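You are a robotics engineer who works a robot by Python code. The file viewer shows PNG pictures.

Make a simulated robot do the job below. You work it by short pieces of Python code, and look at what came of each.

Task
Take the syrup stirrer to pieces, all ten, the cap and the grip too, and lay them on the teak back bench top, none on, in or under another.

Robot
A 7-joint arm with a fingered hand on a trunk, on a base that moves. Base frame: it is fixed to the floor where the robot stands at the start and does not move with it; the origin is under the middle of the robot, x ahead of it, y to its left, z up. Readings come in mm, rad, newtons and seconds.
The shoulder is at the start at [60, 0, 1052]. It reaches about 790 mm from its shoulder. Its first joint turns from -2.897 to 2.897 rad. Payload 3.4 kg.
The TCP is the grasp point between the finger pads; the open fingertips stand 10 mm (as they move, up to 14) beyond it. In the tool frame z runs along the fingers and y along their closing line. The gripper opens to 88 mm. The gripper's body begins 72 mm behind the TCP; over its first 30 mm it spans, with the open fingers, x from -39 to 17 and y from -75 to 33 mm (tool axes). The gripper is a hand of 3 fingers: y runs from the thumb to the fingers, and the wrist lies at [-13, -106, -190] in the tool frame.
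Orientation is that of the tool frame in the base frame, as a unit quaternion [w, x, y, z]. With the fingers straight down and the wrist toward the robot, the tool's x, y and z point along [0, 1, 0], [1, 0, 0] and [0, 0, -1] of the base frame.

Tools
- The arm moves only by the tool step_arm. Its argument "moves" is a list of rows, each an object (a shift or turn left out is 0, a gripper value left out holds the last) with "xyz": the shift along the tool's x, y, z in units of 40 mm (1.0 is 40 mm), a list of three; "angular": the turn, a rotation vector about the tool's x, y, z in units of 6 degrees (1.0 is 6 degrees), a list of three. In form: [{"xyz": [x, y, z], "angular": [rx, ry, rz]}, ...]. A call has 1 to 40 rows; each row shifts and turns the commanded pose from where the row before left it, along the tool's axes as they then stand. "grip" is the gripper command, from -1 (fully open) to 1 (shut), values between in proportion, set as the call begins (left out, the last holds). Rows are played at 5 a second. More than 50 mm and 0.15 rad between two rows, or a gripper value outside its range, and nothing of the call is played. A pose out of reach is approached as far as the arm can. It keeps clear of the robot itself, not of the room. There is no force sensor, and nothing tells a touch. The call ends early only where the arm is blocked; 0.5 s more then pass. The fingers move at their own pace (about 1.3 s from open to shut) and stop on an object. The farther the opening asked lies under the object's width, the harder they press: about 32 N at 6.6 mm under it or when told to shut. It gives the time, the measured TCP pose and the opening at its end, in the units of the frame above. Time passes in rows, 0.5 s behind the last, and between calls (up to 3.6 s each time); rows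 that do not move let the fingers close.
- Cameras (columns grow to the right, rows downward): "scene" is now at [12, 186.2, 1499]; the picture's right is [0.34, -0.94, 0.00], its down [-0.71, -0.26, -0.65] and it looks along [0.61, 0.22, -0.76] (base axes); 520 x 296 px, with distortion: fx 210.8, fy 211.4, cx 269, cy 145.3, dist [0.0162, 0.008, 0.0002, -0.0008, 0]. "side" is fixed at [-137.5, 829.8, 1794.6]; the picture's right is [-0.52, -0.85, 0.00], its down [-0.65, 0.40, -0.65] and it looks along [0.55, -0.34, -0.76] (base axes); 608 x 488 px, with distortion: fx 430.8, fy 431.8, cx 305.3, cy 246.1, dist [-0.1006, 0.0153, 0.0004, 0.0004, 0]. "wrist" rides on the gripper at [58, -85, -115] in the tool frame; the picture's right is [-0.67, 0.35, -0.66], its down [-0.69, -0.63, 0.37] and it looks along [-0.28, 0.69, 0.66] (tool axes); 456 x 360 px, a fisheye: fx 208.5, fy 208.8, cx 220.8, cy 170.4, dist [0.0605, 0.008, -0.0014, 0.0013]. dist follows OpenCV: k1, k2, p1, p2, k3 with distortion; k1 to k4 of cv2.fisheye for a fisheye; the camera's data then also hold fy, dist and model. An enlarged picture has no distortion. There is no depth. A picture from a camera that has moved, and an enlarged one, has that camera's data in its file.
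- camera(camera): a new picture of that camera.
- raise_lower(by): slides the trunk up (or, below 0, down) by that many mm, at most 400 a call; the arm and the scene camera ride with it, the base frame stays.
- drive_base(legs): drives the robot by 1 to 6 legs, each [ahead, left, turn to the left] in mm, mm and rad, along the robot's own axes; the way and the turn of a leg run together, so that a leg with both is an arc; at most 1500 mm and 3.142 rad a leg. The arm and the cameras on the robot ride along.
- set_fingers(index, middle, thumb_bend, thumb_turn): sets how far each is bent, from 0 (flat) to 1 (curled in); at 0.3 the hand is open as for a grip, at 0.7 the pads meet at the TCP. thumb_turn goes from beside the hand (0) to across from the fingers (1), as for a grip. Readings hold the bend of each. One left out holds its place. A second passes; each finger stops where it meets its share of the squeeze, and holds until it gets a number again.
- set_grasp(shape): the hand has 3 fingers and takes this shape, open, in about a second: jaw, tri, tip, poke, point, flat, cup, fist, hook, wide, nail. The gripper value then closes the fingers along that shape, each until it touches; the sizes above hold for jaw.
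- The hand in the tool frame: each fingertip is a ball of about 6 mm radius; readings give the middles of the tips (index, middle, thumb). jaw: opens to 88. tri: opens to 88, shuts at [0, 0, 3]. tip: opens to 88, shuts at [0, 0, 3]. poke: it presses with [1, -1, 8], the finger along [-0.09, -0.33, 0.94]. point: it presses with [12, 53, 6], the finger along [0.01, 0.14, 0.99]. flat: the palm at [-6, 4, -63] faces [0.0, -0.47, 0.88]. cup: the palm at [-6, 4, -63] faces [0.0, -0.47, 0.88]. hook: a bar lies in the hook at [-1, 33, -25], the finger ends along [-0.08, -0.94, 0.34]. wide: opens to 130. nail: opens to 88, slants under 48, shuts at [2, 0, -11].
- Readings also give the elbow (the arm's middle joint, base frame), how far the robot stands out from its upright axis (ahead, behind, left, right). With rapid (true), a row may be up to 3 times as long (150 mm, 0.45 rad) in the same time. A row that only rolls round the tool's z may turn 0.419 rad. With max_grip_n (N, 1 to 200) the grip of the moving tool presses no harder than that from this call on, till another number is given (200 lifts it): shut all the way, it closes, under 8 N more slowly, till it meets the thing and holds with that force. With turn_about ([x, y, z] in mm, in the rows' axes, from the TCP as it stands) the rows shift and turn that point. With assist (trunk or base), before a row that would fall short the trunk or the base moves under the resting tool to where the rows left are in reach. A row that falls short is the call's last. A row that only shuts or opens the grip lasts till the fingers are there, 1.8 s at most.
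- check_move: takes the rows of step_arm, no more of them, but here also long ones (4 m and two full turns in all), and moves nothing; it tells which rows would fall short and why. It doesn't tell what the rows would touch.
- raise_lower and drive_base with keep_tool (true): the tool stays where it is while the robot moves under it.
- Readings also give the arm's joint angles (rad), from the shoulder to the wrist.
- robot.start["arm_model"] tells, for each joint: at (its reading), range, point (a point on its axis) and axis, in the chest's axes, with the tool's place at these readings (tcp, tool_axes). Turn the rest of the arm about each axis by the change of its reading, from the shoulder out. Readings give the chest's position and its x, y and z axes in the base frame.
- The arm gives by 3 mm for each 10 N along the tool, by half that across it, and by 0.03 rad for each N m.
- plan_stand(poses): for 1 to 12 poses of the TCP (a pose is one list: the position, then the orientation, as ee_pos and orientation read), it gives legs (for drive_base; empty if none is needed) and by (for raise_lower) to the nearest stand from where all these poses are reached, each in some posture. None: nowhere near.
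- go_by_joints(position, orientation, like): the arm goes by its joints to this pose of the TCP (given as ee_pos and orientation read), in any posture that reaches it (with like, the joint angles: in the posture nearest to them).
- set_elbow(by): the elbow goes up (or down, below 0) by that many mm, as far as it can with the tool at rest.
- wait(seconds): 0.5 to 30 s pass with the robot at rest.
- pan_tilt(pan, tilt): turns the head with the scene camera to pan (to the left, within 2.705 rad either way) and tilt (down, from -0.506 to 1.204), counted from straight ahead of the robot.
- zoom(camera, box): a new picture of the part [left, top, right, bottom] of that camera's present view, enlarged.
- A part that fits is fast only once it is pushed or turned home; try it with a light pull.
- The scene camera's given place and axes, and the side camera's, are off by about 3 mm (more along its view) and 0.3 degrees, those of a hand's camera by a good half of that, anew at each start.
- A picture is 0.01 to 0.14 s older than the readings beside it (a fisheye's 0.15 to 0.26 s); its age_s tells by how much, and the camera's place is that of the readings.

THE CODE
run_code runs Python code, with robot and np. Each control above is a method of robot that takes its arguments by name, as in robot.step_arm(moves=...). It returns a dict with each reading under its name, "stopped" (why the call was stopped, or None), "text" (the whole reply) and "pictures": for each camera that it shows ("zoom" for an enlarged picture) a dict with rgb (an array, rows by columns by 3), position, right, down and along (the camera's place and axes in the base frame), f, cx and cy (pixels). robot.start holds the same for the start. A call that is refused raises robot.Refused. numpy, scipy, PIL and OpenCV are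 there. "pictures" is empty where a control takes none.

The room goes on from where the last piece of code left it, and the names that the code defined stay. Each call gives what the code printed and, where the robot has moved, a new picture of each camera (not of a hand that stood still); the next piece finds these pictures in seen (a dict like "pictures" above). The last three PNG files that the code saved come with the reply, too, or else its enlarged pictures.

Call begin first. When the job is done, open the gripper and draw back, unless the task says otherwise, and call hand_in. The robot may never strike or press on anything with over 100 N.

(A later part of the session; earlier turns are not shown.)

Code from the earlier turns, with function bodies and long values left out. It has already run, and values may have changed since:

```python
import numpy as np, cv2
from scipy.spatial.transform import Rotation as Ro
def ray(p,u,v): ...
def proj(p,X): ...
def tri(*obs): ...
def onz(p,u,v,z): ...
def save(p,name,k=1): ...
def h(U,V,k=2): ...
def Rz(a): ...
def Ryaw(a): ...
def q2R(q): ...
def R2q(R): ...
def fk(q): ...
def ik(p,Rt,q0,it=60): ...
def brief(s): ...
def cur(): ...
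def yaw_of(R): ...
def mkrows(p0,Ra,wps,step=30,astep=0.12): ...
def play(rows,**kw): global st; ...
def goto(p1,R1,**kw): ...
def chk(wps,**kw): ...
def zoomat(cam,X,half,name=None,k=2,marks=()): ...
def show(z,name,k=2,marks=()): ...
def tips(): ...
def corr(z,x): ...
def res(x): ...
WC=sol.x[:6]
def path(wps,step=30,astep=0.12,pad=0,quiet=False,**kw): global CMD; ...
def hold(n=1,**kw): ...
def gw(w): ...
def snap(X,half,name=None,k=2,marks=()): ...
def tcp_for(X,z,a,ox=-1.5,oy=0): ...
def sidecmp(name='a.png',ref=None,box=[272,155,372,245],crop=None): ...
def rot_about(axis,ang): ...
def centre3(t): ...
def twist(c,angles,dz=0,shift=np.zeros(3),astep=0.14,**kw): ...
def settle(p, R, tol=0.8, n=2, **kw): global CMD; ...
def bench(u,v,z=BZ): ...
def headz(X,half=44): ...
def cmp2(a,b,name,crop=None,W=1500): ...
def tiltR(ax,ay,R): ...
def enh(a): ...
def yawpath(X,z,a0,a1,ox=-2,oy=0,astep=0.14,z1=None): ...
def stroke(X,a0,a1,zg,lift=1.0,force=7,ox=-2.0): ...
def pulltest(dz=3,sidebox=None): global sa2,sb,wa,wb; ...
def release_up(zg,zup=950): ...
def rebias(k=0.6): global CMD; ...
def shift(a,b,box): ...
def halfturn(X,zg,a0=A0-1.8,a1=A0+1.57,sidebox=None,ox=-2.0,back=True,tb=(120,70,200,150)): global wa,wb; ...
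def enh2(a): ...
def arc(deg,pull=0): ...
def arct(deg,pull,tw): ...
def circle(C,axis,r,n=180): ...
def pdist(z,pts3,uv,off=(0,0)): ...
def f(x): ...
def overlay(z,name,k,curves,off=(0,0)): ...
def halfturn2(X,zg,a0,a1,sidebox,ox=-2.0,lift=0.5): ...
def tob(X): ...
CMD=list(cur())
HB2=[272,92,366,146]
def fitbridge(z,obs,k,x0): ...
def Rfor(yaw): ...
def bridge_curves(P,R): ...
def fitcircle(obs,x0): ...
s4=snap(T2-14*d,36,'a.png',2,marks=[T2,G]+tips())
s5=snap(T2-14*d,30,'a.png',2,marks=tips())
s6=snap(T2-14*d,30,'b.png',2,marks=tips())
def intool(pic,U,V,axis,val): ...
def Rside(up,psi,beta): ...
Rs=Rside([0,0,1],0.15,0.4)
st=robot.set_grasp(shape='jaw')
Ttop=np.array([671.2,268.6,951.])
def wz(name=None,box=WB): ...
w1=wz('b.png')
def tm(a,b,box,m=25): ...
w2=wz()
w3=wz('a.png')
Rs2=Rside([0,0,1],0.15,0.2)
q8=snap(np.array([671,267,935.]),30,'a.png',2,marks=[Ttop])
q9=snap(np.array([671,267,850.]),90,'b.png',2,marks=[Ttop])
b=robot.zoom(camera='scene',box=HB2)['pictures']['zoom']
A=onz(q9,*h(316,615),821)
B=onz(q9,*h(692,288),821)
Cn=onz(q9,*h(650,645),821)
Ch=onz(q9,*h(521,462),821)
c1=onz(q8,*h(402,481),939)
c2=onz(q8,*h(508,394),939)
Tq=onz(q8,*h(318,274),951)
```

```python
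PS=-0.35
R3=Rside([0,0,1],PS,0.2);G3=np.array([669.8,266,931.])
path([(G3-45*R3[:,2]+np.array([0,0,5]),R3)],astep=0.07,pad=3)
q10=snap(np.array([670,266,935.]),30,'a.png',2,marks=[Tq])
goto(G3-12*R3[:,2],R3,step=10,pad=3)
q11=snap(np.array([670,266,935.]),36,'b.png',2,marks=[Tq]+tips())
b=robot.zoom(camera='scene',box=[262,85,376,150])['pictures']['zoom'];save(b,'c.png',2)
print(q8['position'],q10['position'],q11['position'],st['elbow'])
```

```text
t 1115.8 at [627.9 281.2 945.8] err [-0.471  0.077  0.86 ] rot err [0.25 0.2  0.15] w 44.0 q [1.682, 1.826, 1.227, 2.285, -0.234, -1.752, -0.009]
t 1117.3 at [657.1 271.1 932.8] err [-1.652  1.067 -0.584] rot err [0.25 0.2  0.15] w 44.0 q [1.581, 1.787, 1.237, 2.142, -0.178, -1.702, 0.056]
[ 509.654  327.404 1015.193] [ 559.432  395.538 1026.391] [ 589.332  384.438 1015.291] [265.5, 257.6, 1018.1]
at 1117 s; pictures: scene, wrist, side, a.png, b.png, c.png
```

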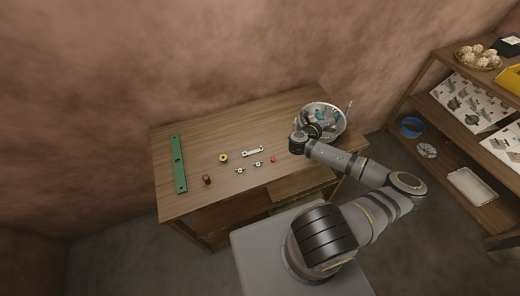

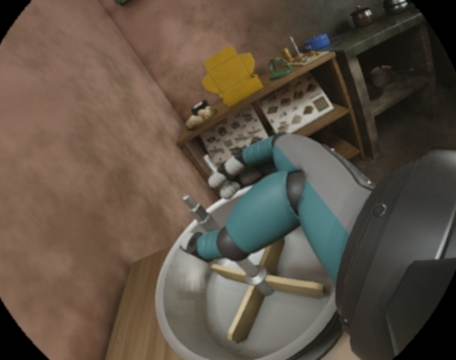

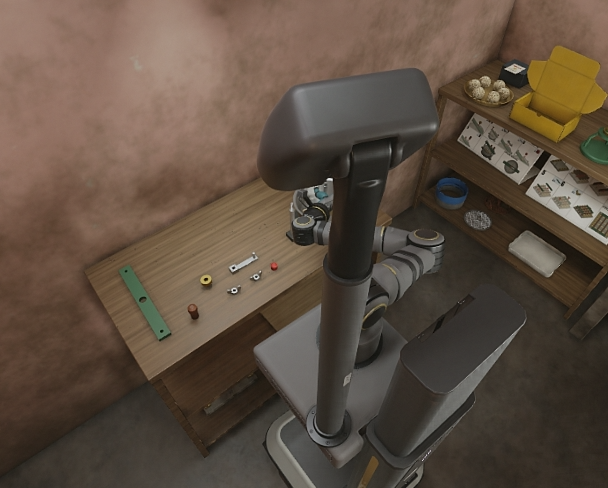

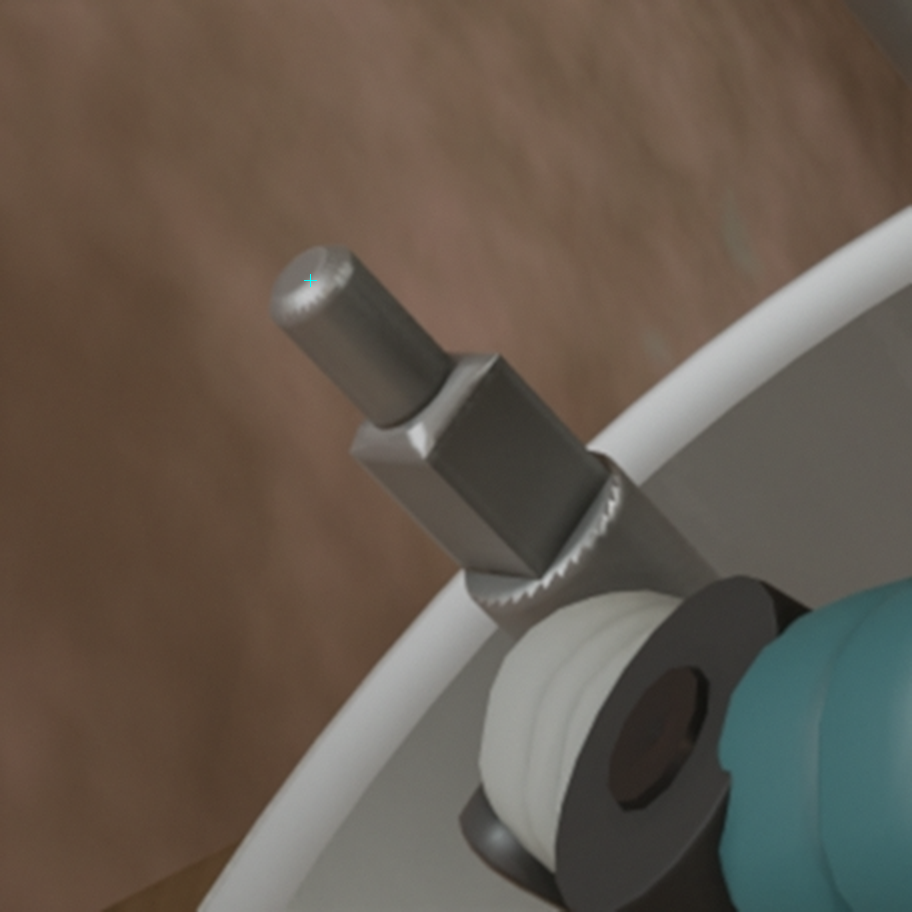

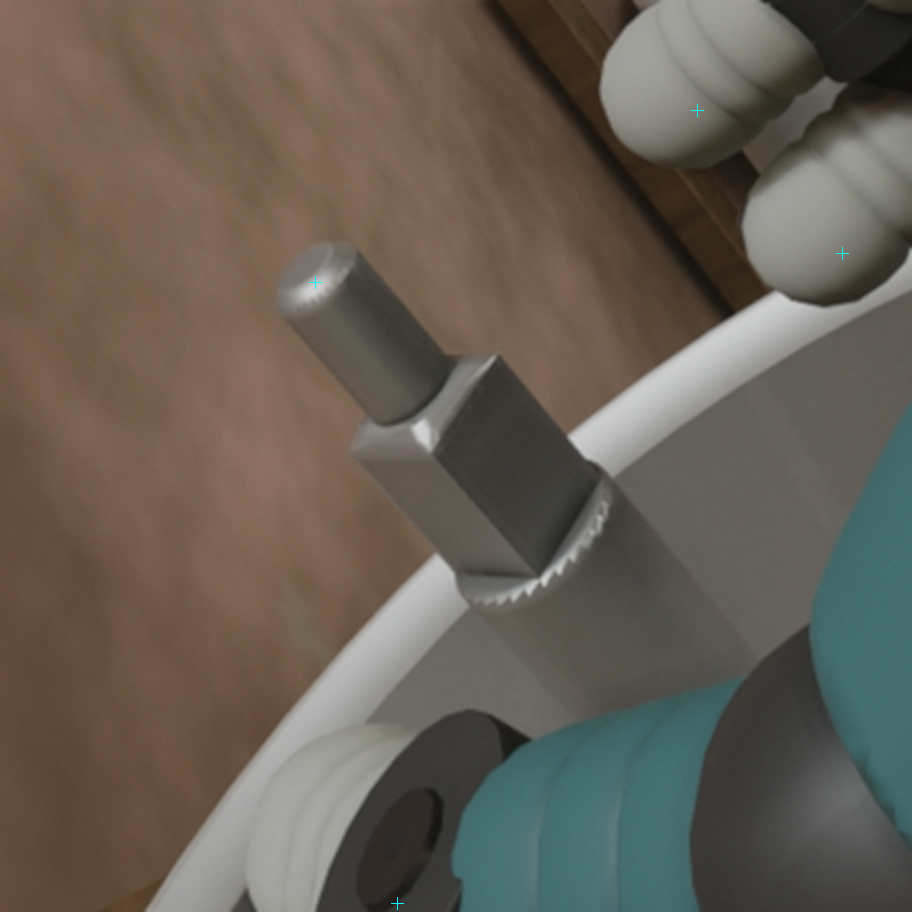

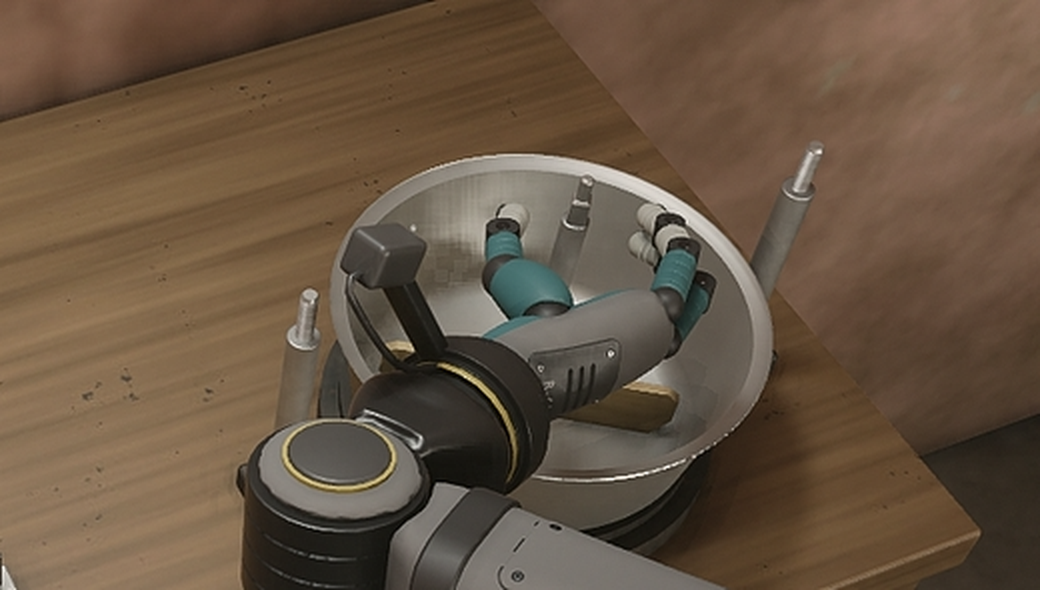

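```python
Tq,e=tri((q8,*h(318,274)),(q10,*h(306,275)),(q11,*h(313,268)));print(Tq,e)
Sh_,e=tri((q8,*h(622,514)),(q10,*h(541,575)),(q11,*h(536,573)));print('shoulder corner',Sh_,e)
print('balls',intool(q11,682,88,1,28.5),intool(q11,826,225,1,27.8),st['fingertips'])
Xs=np.array([Tq[0],Tq[1],Sh_[2]+4.8])  # point of the shaft level with the thumb
tgt=Xs-R3@np.array([1.5,-0.7,2.8])
print(tgt)
err=cur()[0]-CMD[0]
goto(tgt-0.5*err,R3,step=5,pad=3)
hold(3,grip=gw(20),max_grip_n=6)
q12=snap(np.array([670,266,935.]),36,'b.png',2,marks=[Tq,Xs]+tips())
p,R=cur();print(R.T@(Xs-p))
```

```text
[668.269 266.314 951.581] [0.4, 0.2, 0.4]
shoulder corner [675.31  260.303 920.064] [0.7, 1.0, 0.9]
balls [ 7.778 28.5    3.236] [-6.263 27.8    2.015] [[5.5, 29.0, 4.3], [-8.9, 27.8, 2.9], [-0.4, -29.0, 2.2]]
[665.172 266.7   923.95 ]
t 1118.6 at [664.7 266.5 924.2] err [-1.298  0.334 -0.042] rot err [0.25 0.2  0.15] w 44.0 q [1.56, 1.796, 1.227, 2.094, -0.185, -1.679, 0.072]
t 1120.4 at [664.6 266.4 924.3] err [-1.398  0.234  0.058] w 21.3 tips [[4.4, 16.5, 2.6], [-8.8, 16.7, 3.3], [0.4, -17.2, 2.4]] None
[ 1.256 -1.17   3.293]
at 1120 s; pictures: scene, wrist, side, b.png
```

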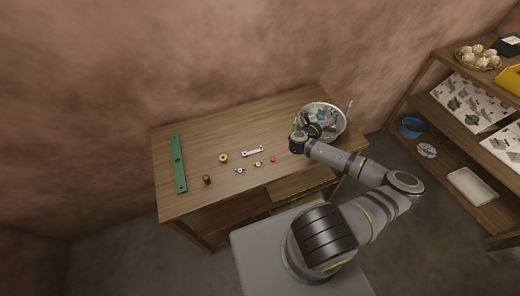

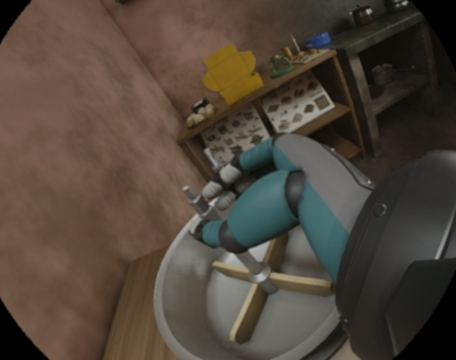

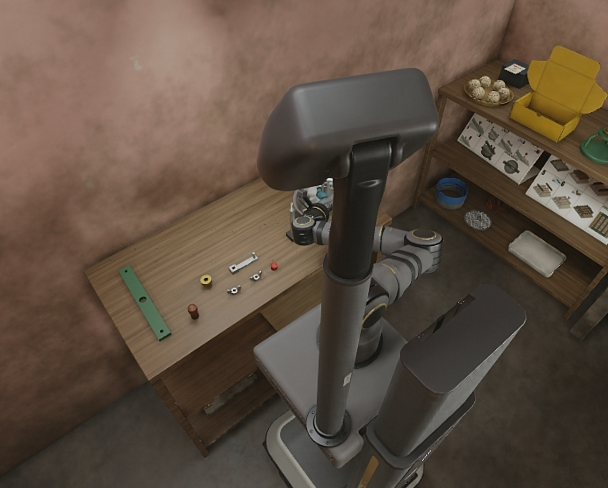

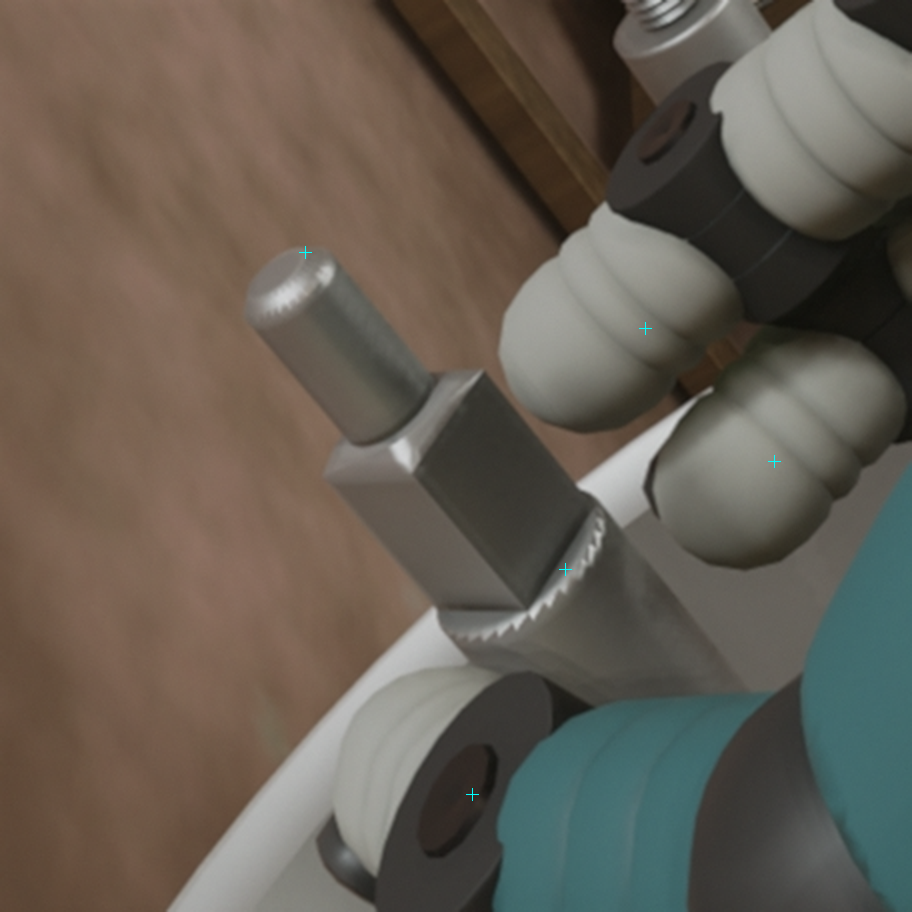

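```python
print(WC)
goto(CMD[0]+np.array([0,0,7.5]),R3,step=5,pad=3)
CP0=np.array([58,-85,-115.])
r_=np.array([-0.67,0.35,-0.66]);d_=np.array([-0.69,-0.63,0.37]);a_=np.array([-0.28,0.69,0.66])
full=robot.camera(camera='wrist')['pictures']['wrist']
p,R=cur();print(R.T@(full['position']-p),R.T@full['right'],R.T@full['down'],R.T@full['along'])
for z in (q8,q10,q11,q12,s4,s5,s6):
    p,R=z['tcp'];print(R.T@(z['position']-p))
FB=[176,170,236,230]
def fz(name=None,box=FB):
    z=robot.zoom(camera='wrist',box=box)['pictures']['zoom']
    if name: save(z,name,2)
    return z
f0=fz('a.png')
p,R=cur();print(R.T@(f0['position']-p),R.T@f0['right'],R.T@f0['down'],R.T@f0['along'],f0['f'],f0['cx'],f0['cy'])
```

```text
[-0.029  0.918 -0.597 -0.001 -0.001 -0.003]
t 1121.5 at [665.4 266.5 933.2] err [-0.598  0.334  1.458] rot err [0.25 0.2  0.15] w 21.5 q [1.564, 1.785, 1.244, 2.107, -0.171, -1.681, 0.059]
[  57.058  -84.565 -115.051] [-0.669  0.35  -0.655] [-0.687 -0.628  0.366] [-0.284  0.695  0.661]
[  57.231  -83.719 -116.839]
[  57.667  -84.43  -117.482]
[  59.733  -83.733 -116.89 ]
[  59.05   -86.078 -115.227]
[  58.169  -83.944 -117.025]
[  57.076  -85.001 -116.686]
[  57.171  -85.028 -116.669]
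[  57.058  -84.565 -115.051] [-0.669  0.35  -0.655] [-0.687 -0.628  0.366] [-0.284  0.695  0.661] 1531.3 341.1 2.5
at 1122 s; pictures: scene, wrist, side, a.png
```

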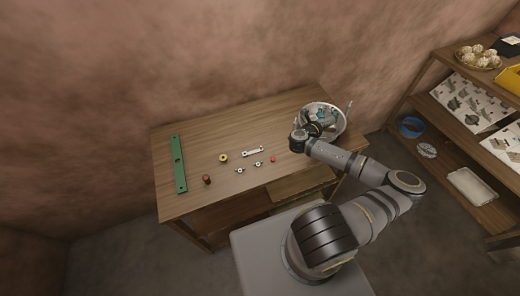

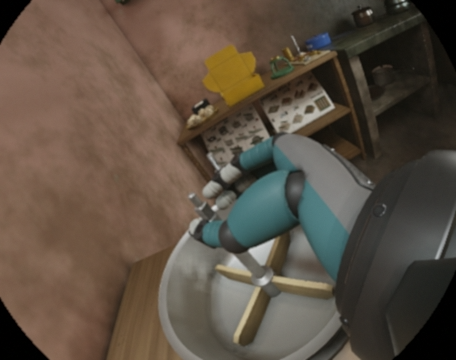

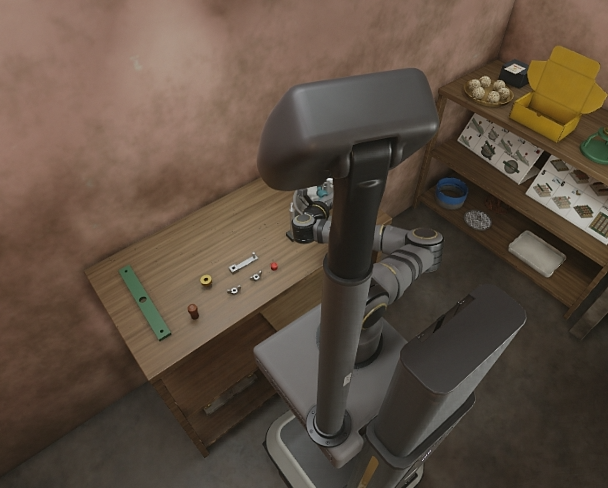

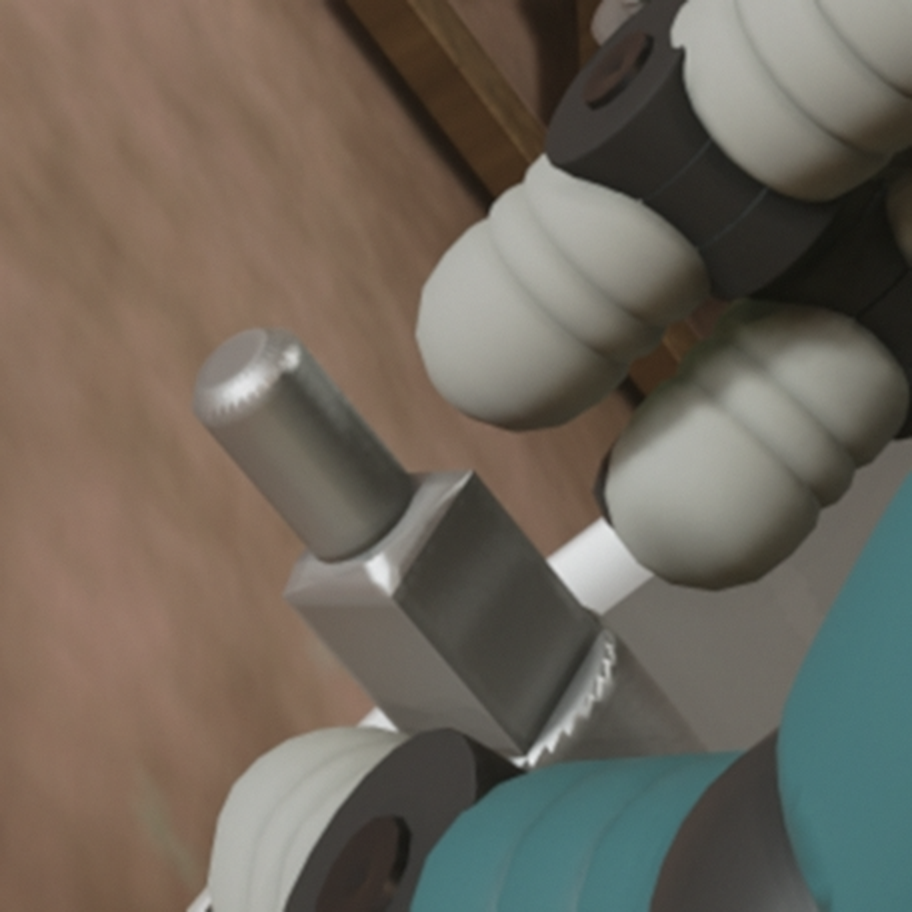

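```python
CR=np.column_stack([[-0.669,0.35,-0.655],[-0.687,-0.628,0.366],[-0.284,0.695,0.661]])
CRc=Ro.from_rotvec(WC[3:6]).as_matrix()@CR;CPc=CP0+WC[:3]
def tray(z,U,V):
    u,v=h(U,V);dd=CRc@np.array([(u-z['cx'])/z['f'],(v-z['cy'])/z['f'],1]);return CPc,dd/np.linalg.norm(dd)
def tpt(z,U,V,axis,val):
    o,dd=tray(z,U,V);return o+dd*(val-o[axis])/dd[axis]
print('index',tpt(f0,520,328,1,16.6),'middle',tpt(f0,710,487,1,16.6))
for y in (-3,-1,1):
    print(y,'top',tpt(f0,237,357,1,y),'sq top',tpt(f0,379,533,1,y))
p,R=cur();print(R.T@(Tq-p),R.T@(Tq-np.array([0,0,12])-p))
```

```text
index [ 5.295 16.6    5.007] middle [-8.564 16.6    3.517]
-3 top [20.505 -3.    -2.916] sq top [ 8.849 -3.    -0.289]
-1 top [19.58  -1.    -0.137] sq top [ 7.638 -1.     2.555]
1 top [18.656  1.     2.643] sq top [6.426 1.    5.399]
[18.556 -0.856 -1.032] [ 6.806 -0.821  1.407]
at 1122 s; pictures: none, as the robot has not moved
```

```python
hold(6,grip=1,max_grip_n=6)
f1=fz('a.png')
hold(6,grip=1,max_grip_n=10)
f2=fz('b.png')
hold(10)
f3=fz('c.png')
```

```text
t 1123.7 at [665.4 266.7 933.1] err [-0.598  0.534  1.358] w 6.0 tips [[5.7, 5.5, 3.4], [-8.8, 8.2, 3.1], [0.3, -10.6, 1.1]] None
t 1125.0 at [665.4 266.6 933.1] err [-0.598  0.434  1.358] w 4.1 tips [[4.9, 4.6, 4.0], [-8.7, 7.2, 3.8], [0.3, -10.6, 1.1]] None
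t 1127.1 at [665.4 266.6 933.1] err [-0.598  0.434  1.358] w 4.1 tips [[4.9, 4.6, 4.0], [-8.7, 7.2, 3.8], [0.3, -10.6, 1.1]] None
at 1127 s; pictures: scene, wrist, side, a.png, b.png, c.png
```

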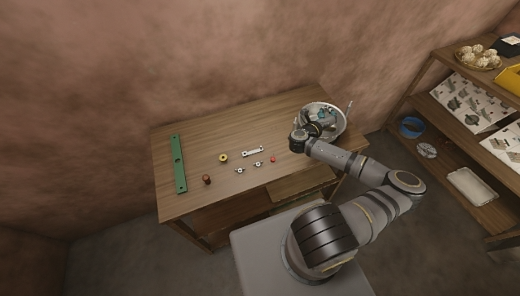

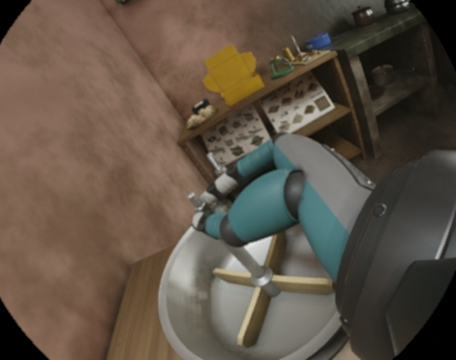

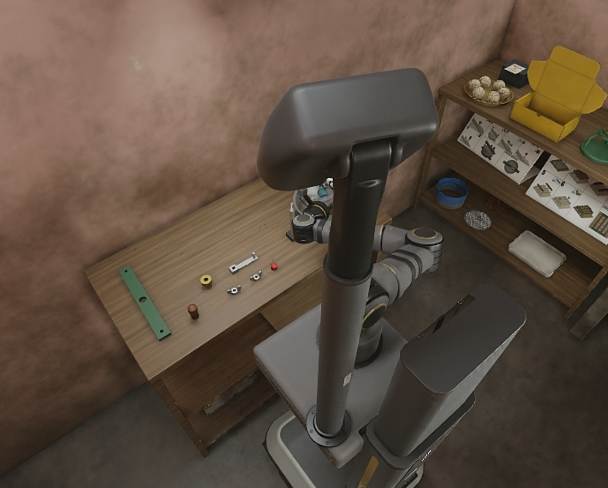

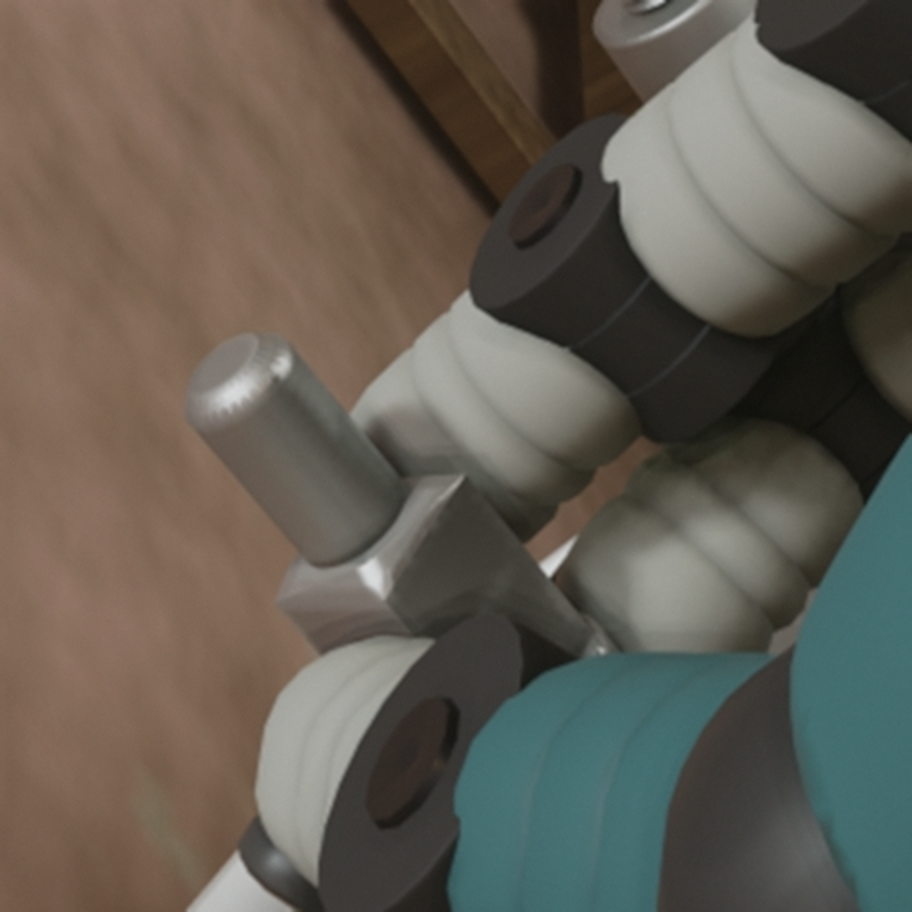

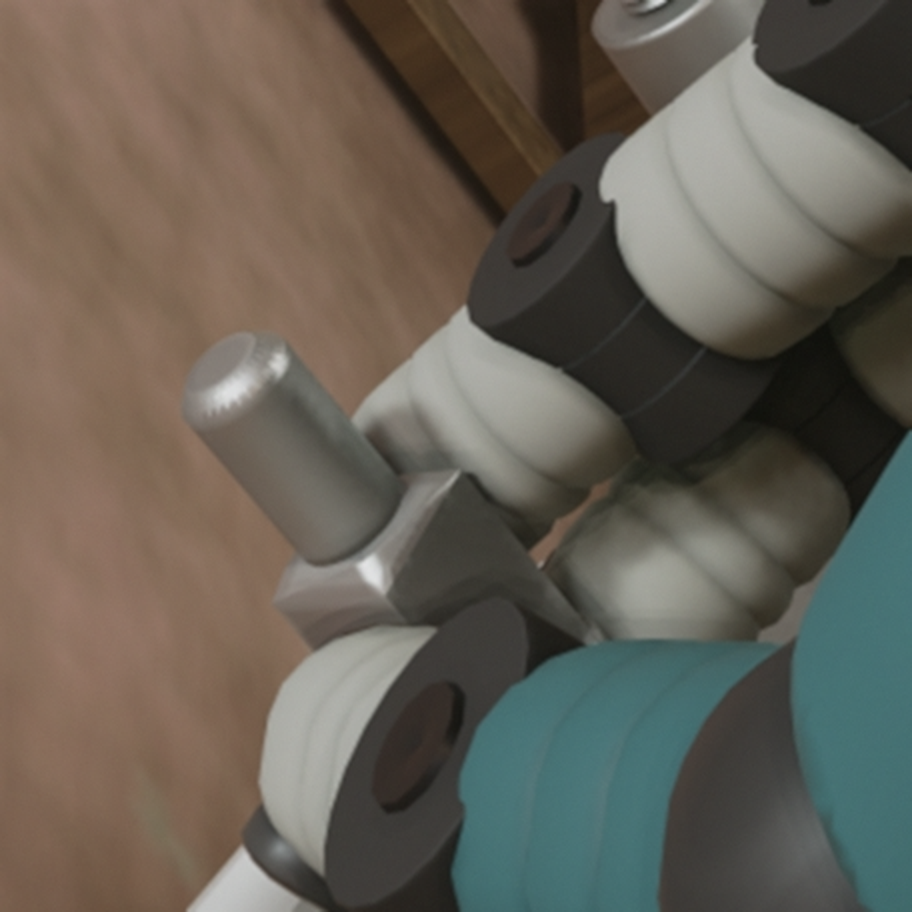

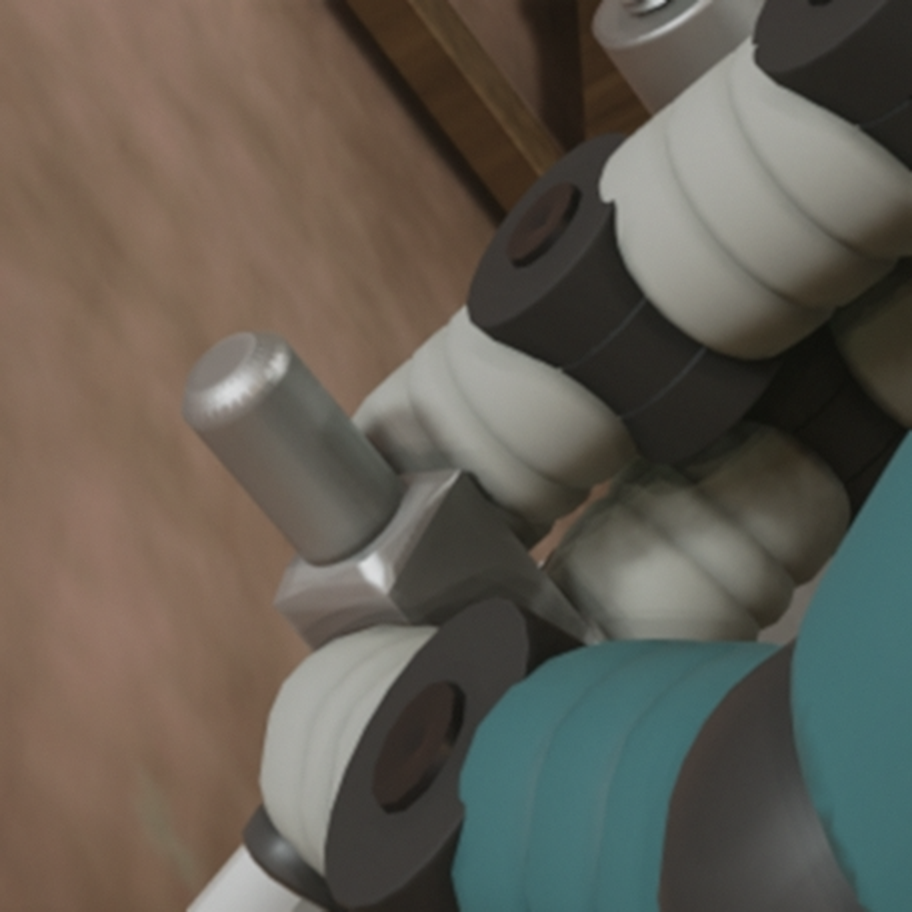

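```python
TBX=(92,166,200,285)
def slip():
    f=fz();r=tm(f3,f,TBX,40);return r
for dz in (4,5,6,10):
    goto(CMD[0]+np.array([0,0,dz]),R3,step=3,pad=2)
    r=slip();print(r)
    if max(abs(r[0]),abs(r[1]))>12 or r[2]<0.7: break
f4=fz('a.png')
q13=snap(np.array([671,267,850.]),90,'b.png',2)
b=robot.zoom(camera='scene',box=[262,85,376,150])['pictures']['zoom'];save(b,'c.png',2)
```

```text
t 1128.0 at [666.3 265.4 936.5] err [ 0.302 -0.766  0.758] rot err [0.18 0.21 0.24] w 4.1 q [1.566, 1.782, 1.251, 2.114, -0.164, -1.686, 0.052]
(5, 2, 0.94)
t 1128.9 at [667.7 266.7 940.8] err [1.702 0.534 0.058] rot err [0.25 0.2  0.15] w 4.2 q [1.567, 1.773, 1.267, 2.121, -0.15, -1.688, 0.044]
(5, 2, 0.93)
t 1129.8 at [666.5 265.5 945.6] err [ 0.502 -0.666 -1.142] rot err [0.25 0.2  0.15] w 4.2 q [1.571, 1.766, 1.279, 2.131, -0.14, -1.689, 0.035]
(5, 1, 0.92)
t 1131.2 at [665.  267.5 957.6] err [-0.998  1.334  0.858] rot err [0.25 0.2  0.15] w 4.1 q [1.571, 1.754, 1.307, 2.14, -0.117, -1.693, 0.017]
(6, 1, 0.93)
at 1131 s; pictures: scene, wrist, side, a.png, b.png, c.png
```

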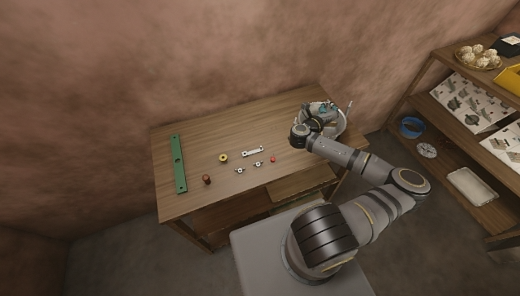

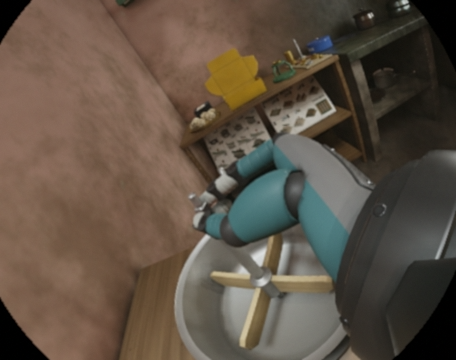

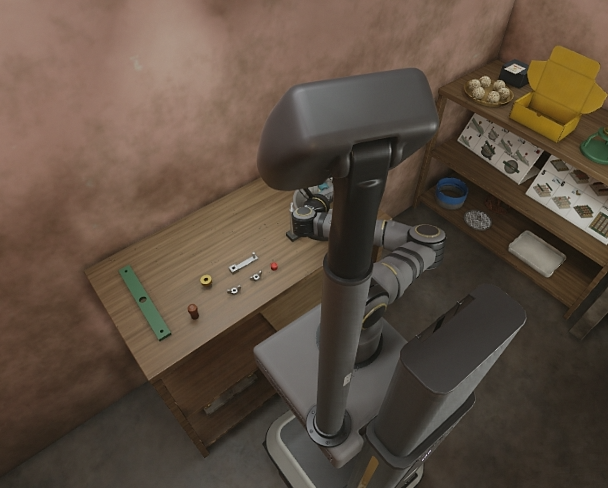

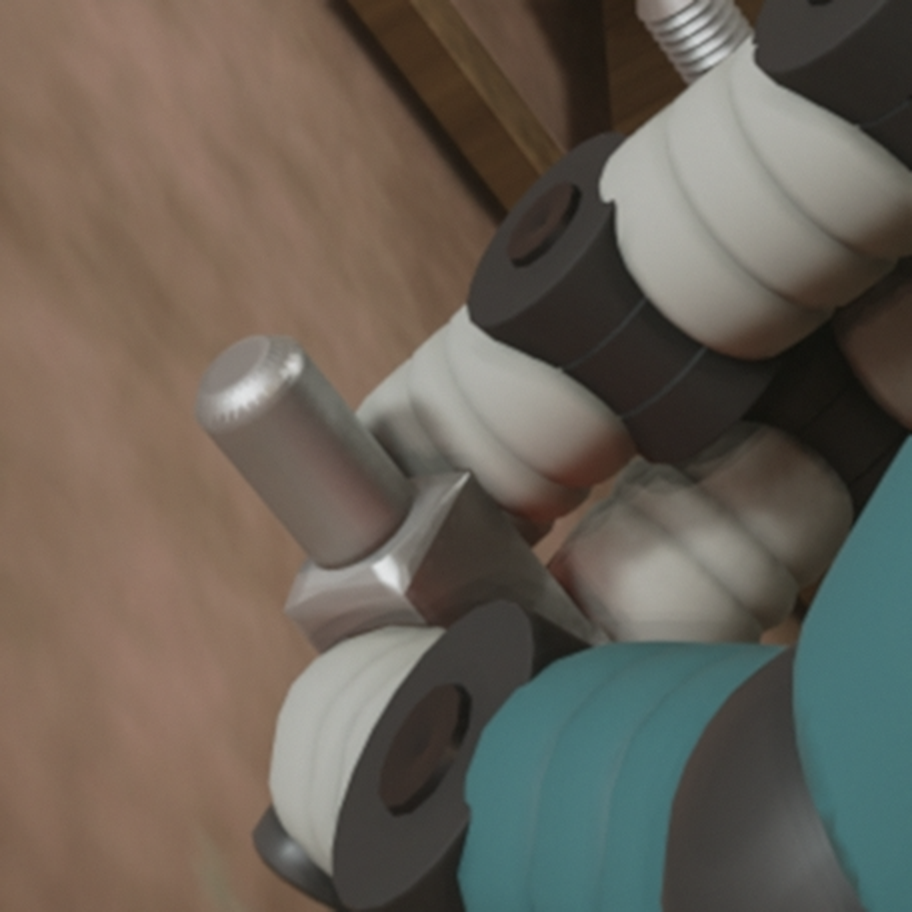

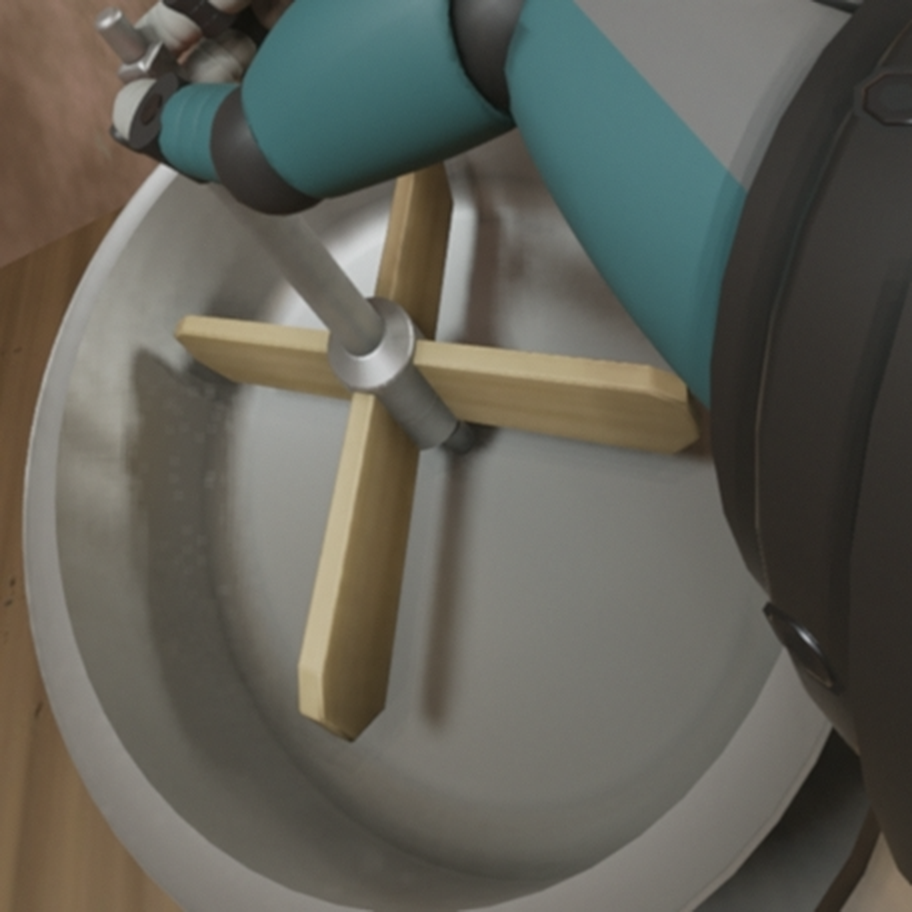

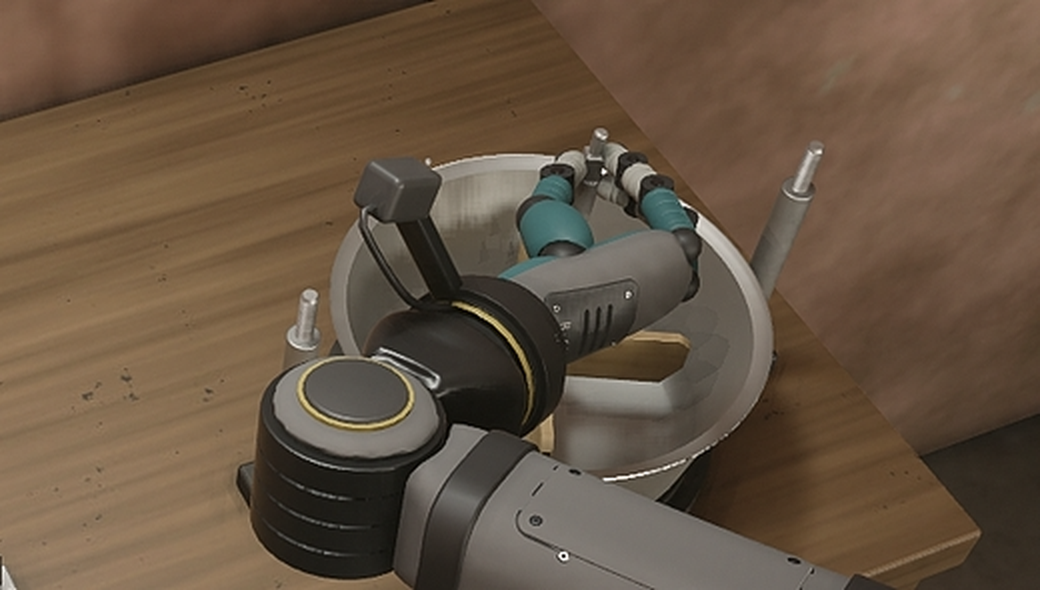

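```python
def ok():
    r=slip();print('slip',r);return max(abs(r[0]),abs(r[1]))<20 and r[2]>0.55
goto(np.array([CMD[0][0],CMD[0][1],1030.]),R3,step=8,pad=1)
U=[0,0,1]
if ok():
    path([(bench(225,265,1030),Rside(U,-0.15,0.2)),(bench(400,295,1028),Rside(U,0.15,0.2))],step=12,astep=0.04,pad=1)
    print(st['elbow'])
    if ok():
        path([(bench(470,300,990),Rside(U,0.3,0.2)),(bench(540,300,950),Rside(U,0.45,0.2))],step=12,astep=0.04,pad=2)
        print(st['elbow']);ok()
f4=fz('a.png')
```

```text
t 1133.8 at [ 664.7  266.6 1029.7] err [-1.298  0.434 -0.3  ] rot err [0.19 0.3  0.22] w 4.0 q [1.583, 1.665, 1.506, 2.208, 0.052, -1.731, -0.101]
slip (-1, -7, 0.86)
t 1139.9 at [ 795.2  513.8 1029.4] err [-0.427  1.545  1.4  ] rot err [-0.36  0.24  0.17] w 5.7 q [0.935, 1.695, 1.538, 1.895, 0.031, -1.569, -0.136]
[411.2, 336.3, 1054.2]
slip (8, 2, 0.75)
t 1143.3 at [781.6 651.9 950.2] err [0.2   0.276 0.2  ] rot err [-0.25  0.14 -0.14] w 4.9 q [0.716, 1.765, 1.354, 1.836, -0.103, -1.447, 0.01]
[440.4, 383.4, 1032.4]
slip (10, 2, 0.74)
at 1143 s; pictures: scene, wrist, side, a.png
```

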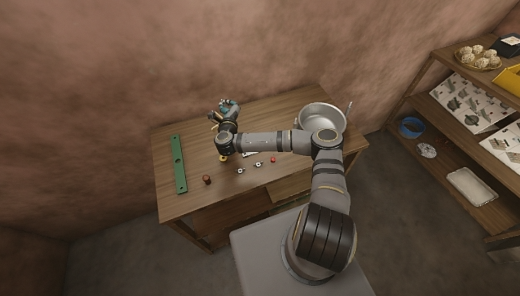

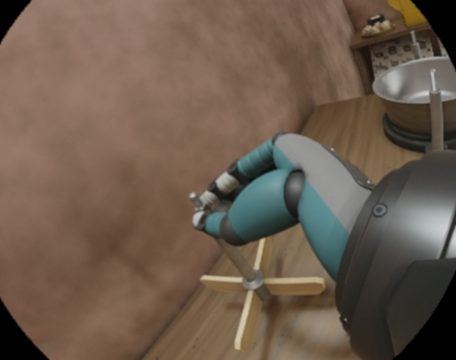

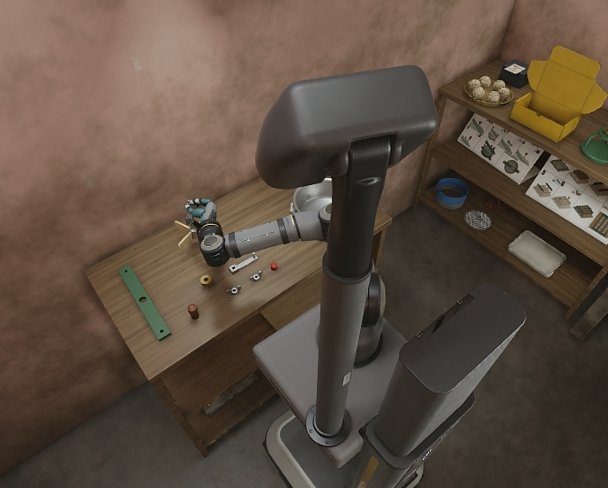

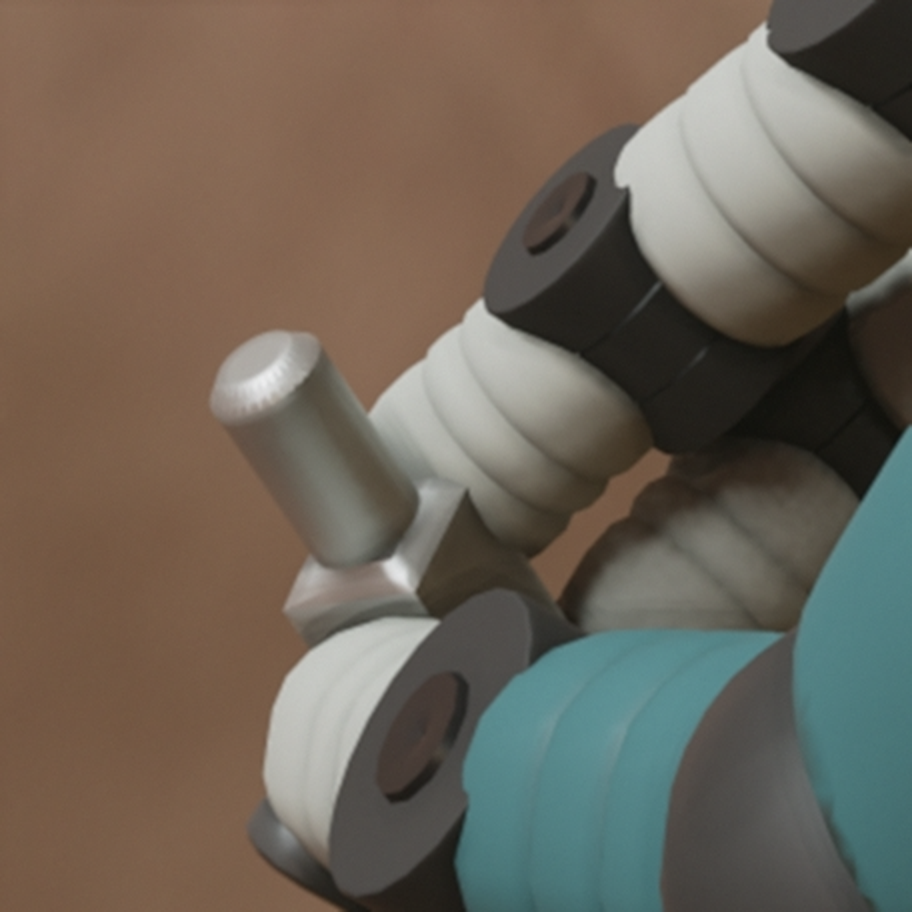

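```python
R4=Rside(U,0.6,0.2)
goto(bench(620,295,941),R4,step=10,astep=0.04,pad=3);ok();print(st['elbow'])
f5=fz('a.png',box=[180,180,340,360])
b=zoomat('scene',bench(620,295,840),45,'b.png',2)
c=zoomat('side',bench(620,295,840),50,'c.png',2)
```

```text
t 1146.3 at [764.8 730.8 940.9] err [-0.687  0.613 -0.1  ] rot err [-0.03  0.09  0.17] w 5.0 q [0.564, 1.768, 1.34, 1.784, -0.11, -1.396, 0.031]
slip (14, 5, 0.7)
[454.8, 420.0, 1031.1]
at 1146 s; pictures: scene, wrist, side, a.png, b.png, c.png
```

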